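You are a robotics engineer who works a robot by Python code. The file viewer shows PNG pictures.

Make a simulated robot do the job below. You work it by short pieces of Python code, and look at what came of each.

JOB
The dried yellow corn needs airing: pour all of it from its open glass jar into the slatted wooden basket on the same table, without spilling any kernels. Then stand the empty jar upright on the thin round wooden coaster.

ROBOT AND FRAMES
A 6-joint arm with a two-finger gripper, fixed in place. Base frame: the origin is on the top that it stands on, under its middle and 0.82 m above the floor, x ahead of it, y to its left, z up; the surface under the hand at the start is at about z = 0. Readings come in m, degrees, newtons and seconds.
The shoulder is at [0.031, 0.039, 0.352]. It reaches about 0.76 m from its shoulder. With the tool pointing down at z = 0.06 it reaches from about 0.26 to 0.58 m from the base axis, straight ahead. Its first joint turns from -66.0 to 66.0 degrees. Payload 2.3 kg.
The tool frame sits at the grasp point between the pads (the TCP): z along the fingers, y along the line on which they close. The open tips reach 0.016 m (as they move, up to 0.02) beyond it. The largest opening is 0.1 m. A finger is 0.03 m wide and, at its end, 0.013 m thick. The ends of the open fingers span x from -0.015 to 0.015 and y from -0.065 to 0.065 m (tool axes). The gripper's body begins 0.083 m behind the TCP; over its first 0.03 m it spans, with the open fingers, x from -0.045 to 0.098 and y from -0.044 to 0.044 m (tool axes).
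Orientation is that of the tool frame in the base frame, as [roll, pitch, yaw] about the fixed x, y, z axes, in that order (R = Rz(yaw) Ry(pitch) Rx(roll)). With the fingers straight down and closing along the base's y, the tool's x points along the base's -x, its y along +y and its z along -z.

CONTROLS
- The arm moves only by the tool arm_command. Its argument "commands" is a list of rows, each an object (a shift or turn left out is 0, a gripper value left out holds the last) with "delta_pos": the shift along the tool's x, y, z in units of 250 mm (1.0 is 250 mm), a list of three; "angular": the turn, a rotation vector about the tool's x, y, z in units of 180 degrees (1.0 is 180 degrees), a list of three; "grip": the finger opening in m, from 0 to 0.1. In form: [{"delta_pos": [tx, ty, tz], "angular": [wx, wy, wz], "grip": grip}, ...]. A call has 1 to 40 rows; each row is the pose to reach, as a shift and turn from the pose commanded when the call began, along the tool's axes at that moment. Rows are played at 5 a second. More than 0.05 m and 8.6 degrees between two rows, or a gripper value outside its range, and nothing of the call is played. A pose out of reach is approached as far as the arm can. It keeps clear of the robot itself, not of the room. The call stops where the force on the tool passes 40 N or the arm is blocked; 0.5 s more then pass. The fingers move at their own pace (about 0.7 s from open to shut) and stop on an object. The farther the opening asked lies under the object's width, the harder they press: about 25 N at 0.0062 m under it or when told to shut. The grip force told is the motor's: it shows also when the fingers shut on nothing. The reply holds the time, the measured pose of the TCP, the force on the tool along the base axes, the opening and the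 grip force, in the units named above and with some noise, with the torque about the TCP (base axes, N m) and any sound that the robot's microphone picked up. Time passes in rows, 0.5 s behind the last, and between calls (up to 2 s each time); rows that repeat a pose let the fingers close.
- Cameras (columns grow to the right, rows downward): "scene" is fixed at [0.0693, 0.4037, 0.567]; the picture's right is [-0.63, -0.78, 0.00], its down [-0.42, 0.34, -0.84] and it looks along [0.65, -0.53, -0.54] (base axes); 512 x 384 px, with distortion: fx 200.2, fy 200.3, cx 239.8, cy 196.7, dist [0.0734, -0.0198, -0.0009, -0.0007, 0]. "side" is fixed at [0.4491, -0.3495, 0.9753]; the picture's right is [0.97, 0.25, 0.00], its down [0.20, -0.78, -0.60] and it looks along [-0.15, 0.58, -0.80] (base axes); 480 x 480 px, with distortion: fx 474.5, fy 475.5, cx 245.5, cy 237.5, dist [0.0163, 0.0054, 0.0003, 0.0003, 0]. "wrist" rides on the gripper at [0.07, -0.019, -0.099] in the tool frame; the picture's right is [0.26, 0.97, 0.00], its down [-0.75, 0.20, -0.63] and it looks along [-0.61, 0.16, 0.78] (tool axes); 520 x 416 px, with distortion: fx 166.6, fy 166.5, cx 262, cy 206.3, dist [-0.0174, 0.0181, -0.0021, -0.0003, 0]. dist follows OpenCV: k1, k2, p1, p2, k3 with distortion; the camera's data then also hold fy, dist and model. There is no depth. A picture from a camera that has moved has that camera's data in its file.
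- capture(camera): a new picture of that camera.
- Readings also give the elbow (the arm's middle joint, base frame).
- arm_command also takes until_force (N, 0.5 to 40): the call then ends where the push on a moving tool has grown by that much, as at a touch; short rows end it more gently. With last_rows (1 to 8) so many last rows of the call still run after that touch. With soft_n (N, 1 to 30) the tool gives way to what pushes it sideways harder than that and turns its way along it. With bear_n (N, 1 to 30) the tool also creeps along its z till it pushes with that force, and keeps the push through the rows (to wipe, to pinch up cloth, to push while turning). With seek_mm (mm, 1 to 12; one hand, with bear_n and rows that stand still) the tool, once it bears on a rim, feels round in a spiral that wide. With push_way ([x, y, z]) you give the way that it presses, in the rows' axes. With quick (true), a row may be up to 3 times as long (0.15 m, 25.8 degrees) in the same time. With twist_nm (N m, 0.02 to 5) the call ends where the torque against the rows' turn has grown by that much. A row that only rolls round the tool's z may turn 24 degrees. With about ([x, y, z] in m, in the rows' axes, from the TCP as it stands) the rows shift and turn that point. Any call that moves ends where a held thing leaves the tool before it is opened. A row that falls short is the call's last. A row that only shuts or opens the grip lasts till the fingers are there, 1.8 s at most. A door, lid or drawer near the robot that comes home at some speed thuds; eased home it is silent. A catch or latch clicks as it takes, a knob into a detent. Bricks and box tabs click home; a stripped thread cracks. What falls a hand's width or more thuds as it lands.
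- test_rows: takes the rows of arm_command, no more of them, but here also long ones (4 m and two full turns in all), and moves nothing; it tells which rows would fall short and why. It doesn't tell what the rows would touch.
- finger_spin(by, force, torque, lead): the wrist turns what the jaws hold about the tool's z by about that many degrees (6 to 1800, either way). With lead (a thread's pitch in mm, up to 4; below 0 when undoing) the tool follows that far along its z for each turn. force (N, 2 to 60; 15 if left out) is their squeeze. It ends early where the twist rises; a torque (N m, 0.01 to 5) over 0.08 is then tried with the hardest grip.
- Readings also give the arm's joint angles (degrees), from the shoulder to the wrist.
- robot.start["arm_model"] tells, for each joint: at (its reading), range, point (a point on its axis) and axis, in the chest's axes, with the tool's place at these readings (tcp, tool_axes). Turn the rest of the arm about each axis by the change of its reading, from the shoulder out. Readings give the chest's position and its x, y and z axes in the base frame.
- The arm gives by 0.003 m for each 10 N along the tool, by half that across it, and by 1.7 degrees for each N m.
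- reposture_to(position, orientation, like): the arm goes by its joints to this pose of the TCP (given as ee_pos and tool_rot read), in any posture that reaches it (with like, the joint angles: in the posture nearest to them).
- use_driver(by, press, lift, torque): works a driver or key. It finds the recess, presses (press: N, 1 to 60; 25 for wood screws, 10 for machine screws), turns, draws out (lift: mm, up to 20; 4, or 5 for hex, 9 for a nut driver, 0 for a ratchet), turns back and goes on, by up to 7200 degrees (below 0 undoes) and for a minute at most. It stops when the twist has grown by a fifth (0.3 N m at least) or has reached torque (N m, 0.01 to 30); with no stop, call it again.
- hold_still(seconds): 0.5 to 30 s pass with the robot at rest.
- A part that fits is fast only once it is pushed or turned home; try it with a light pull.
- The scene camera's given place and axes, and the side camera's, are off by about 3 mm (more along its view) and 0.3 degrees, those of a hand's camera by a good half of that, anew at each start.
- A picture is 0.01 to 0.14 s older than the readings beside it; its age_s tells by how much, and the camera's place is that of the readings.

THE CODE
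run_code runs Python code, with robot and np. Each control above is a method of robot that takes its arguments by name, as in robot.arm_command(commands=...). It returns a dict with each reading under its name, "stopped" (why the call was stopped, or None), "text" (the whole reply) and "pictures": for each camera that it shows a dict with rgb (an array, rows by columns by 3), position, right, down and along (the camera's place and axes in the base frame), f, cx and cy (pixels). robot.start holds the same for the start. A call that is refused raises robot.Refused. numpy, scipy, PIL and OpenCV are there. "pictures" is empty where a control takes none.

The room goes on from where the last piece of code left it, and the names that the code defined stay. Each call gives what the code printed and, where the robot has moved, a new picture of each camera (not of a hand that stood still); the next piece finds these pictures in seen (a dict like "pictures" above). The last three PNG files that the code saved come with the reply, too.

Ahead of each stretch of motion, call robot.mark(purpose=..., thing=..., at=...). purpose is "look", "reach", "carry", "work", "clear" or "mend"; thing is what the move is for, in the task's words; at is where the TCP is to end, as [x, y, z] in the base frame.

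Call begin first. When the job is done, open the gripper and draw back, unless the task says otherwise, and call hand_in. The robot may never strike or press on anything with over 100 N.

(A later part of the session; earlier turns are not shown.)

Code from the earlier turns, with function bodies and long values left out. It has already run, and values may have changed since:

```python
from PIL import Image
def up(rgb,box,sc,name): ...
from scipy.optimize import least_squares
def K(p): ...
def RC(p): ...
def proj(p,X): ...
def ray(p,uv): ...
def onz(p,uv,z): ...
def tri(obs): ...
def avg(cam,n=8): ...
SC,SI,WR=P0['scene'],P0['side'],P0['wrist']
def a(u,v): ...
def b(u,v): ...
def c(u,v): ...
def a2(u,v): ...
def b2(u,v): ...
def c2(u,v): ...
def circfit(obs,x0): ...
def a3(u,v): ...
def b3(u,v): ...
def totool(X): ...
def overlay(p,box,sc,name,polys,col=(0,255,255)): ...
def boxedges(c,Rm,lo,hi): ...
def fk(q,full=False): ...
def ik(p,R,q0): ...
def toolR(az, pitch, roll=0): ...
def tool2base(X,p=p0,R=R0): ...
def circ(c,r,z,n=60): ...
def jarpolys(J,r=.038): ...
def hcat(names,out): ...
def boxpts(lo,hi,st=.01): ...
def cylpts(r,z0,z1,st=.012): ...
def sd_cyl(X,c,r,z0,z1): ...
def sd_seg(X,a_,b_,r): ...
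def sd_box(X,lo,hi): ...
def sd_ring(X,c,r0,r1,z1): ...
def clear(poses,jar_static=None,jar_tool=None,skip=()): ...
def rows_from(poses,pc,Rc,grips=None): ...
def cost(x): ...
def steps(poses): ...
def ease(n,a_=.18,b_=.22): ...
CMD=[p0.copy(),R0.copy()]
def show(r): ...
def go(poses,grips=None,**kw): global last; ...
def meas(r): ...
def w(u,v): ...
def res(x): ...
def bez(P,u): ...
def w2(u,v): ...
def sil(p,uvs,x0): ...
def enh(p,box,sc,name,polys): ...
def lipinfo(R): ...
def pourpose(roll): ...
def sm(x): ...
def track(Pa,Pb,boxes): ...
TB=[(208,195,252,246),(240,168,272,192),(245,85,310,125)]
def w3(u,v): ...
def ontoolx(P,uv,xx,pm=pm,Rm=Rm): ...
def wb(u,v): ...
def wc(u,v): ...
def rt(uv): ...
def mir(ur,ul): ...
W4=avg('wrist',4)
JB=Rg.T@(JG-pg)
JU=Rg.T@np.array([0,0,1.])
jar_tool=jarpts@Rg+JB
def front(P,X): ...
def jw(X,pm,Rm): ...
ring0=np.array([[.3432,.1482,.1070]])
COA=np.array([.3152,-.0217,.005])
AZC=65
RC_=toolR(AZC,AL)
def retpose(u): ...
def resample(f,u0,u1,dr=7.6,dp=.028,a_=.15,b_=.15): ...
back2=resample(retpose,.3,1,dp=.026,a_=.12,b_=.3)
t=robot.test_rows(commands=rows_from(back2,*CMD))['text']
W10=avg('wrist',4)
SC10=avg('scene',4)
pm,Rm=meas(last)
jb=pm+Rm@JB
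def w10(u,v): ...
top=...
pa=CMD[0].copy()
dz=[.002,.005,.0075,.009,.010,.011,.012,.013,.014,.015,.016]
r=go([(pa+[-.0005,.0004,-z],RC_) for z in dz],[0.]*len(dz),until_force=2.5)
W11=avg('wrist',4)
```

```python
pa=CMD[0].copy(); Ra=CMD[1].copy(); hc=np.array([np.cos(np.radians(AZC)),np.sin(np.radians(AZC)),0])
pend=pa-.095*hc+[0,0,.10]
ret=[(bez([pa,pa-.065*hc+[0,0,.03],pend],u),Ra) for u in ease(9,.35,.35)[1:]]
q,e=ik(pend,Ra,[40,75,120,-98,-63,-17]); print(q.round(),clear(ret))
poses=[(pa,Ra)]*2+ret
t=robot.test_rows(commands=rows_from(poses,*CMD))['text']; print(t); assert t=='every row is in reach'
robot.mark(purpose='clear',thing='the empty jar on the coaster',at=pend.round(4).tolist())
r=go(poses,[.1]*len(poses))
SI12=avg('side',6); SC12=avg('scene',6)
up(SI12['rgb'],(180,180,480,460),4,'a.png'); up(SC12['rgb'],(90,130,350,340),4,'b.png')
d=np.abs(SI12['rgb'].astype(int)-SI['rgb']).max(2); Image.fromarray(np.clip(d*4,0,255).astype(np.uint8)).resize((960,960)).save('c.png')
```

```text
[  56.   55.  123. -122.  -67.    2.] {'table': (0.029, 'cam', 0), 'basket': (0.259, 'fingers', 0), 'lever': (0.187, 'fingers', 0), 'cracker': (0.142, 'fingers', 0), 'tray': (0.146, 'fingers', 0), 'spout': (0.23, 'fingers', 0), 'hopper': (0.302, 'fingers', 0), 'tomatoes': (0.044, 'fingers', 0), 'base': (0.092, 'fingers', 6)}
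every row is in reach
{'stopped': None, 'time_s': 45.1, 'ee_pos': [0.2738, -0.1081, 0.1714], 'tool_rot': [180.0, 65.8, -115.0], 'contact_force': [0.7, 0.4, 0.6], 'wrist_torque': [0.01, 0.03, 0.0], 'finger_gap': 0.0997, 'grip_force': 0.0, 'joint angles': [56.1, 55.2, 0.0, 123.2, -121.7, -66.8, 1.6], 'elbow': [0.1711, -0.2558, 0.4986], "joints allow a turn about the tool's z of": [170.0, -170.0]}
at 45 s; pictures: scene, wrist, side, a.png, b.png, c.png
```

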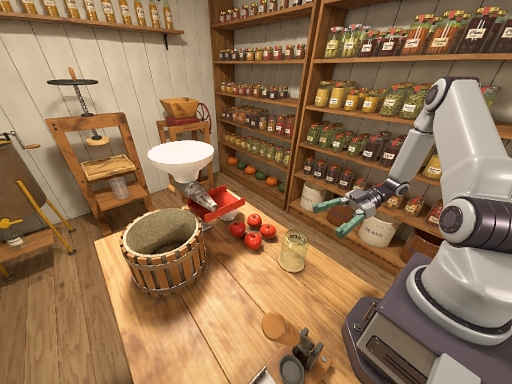

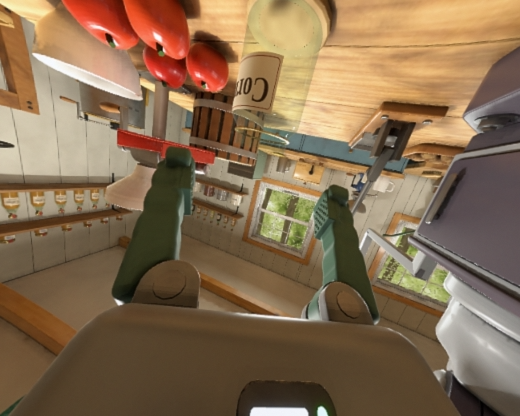

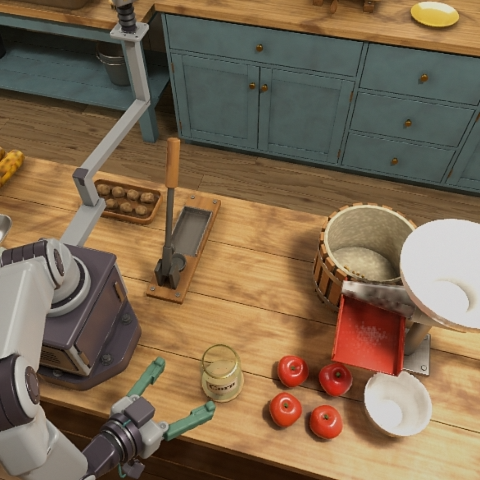

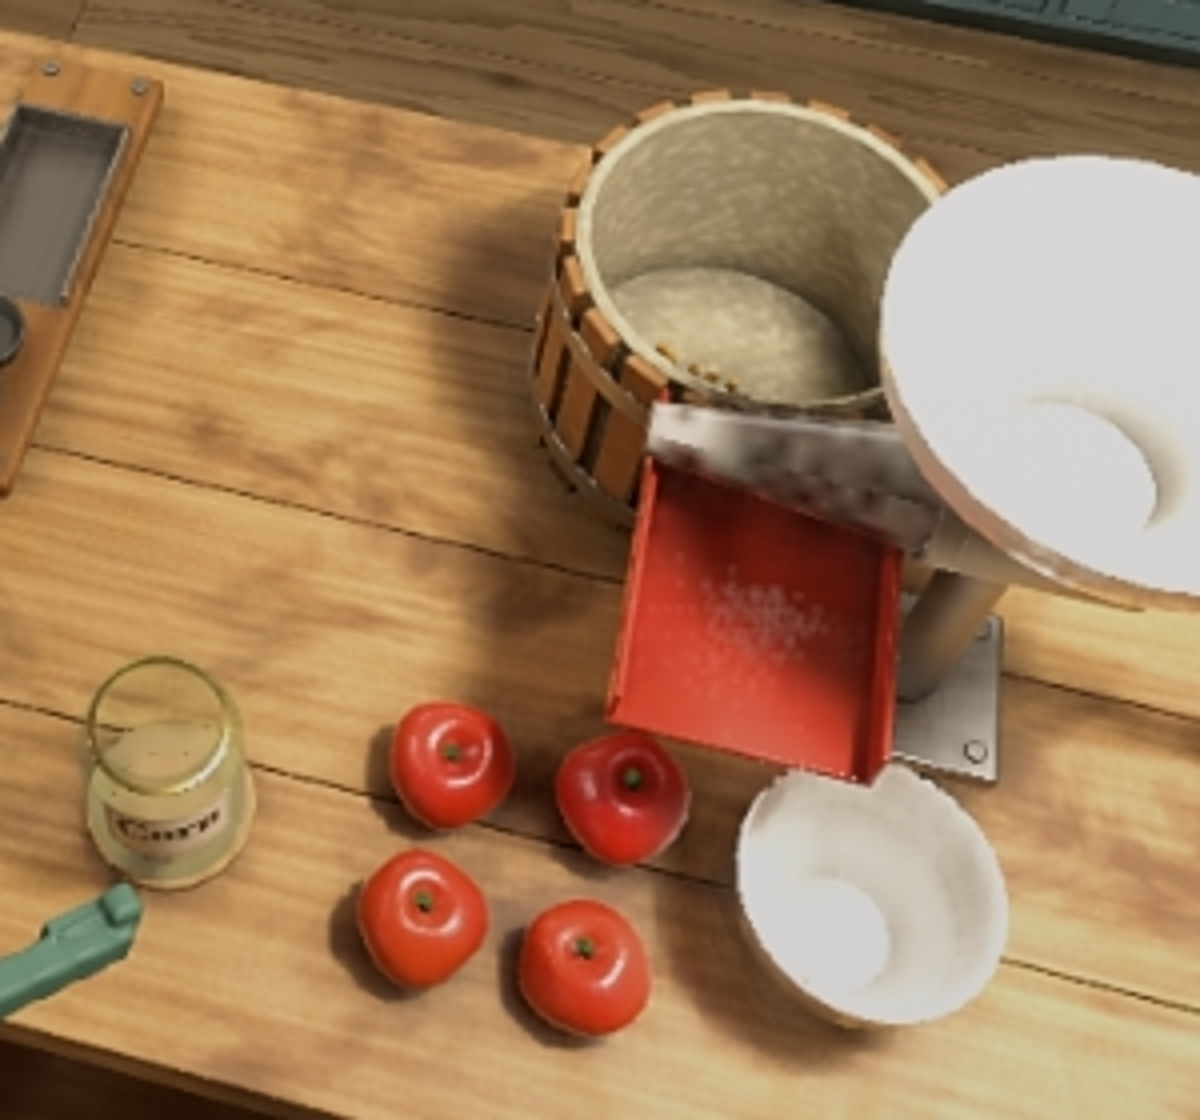

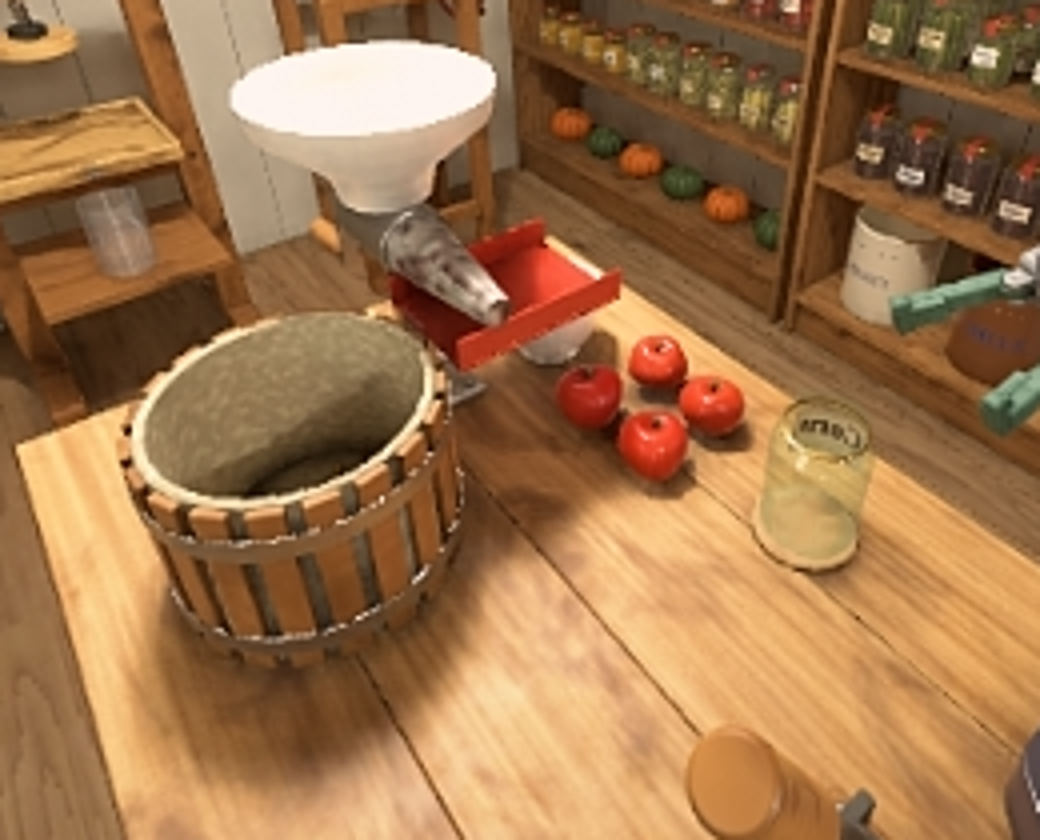

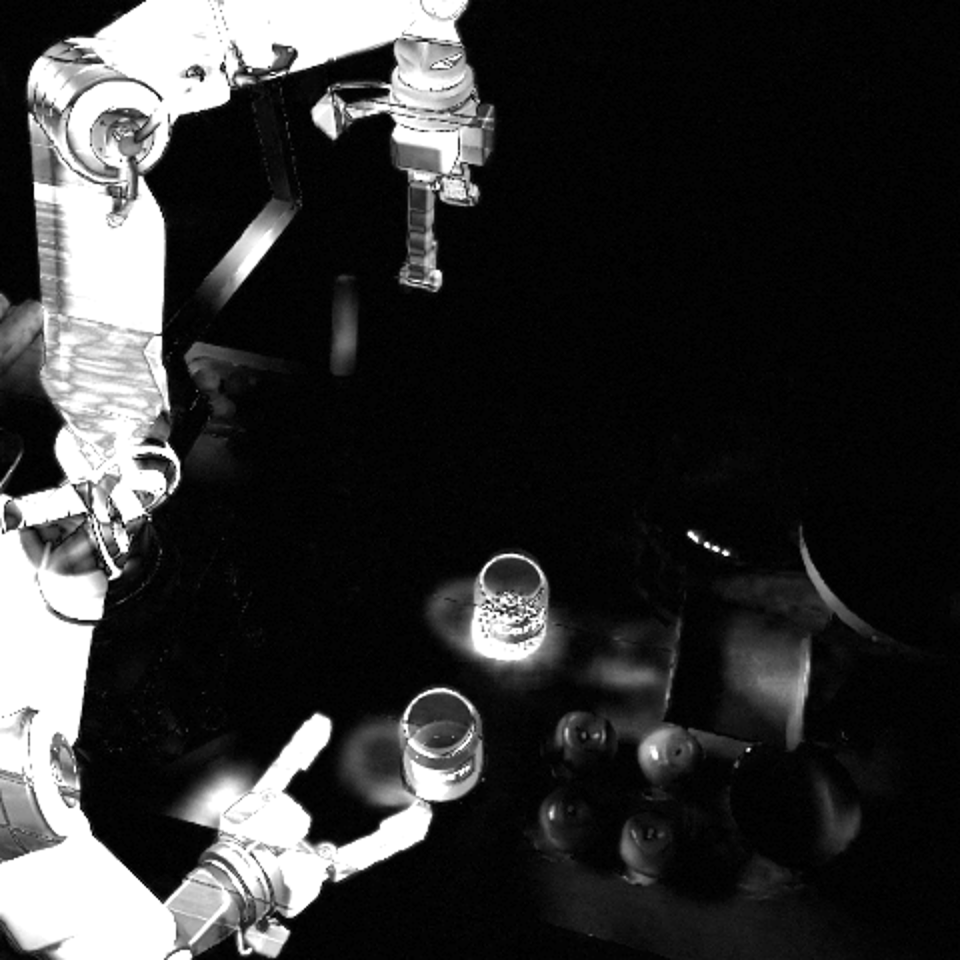

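Request:
hand_in()

```text
Handed in.
```

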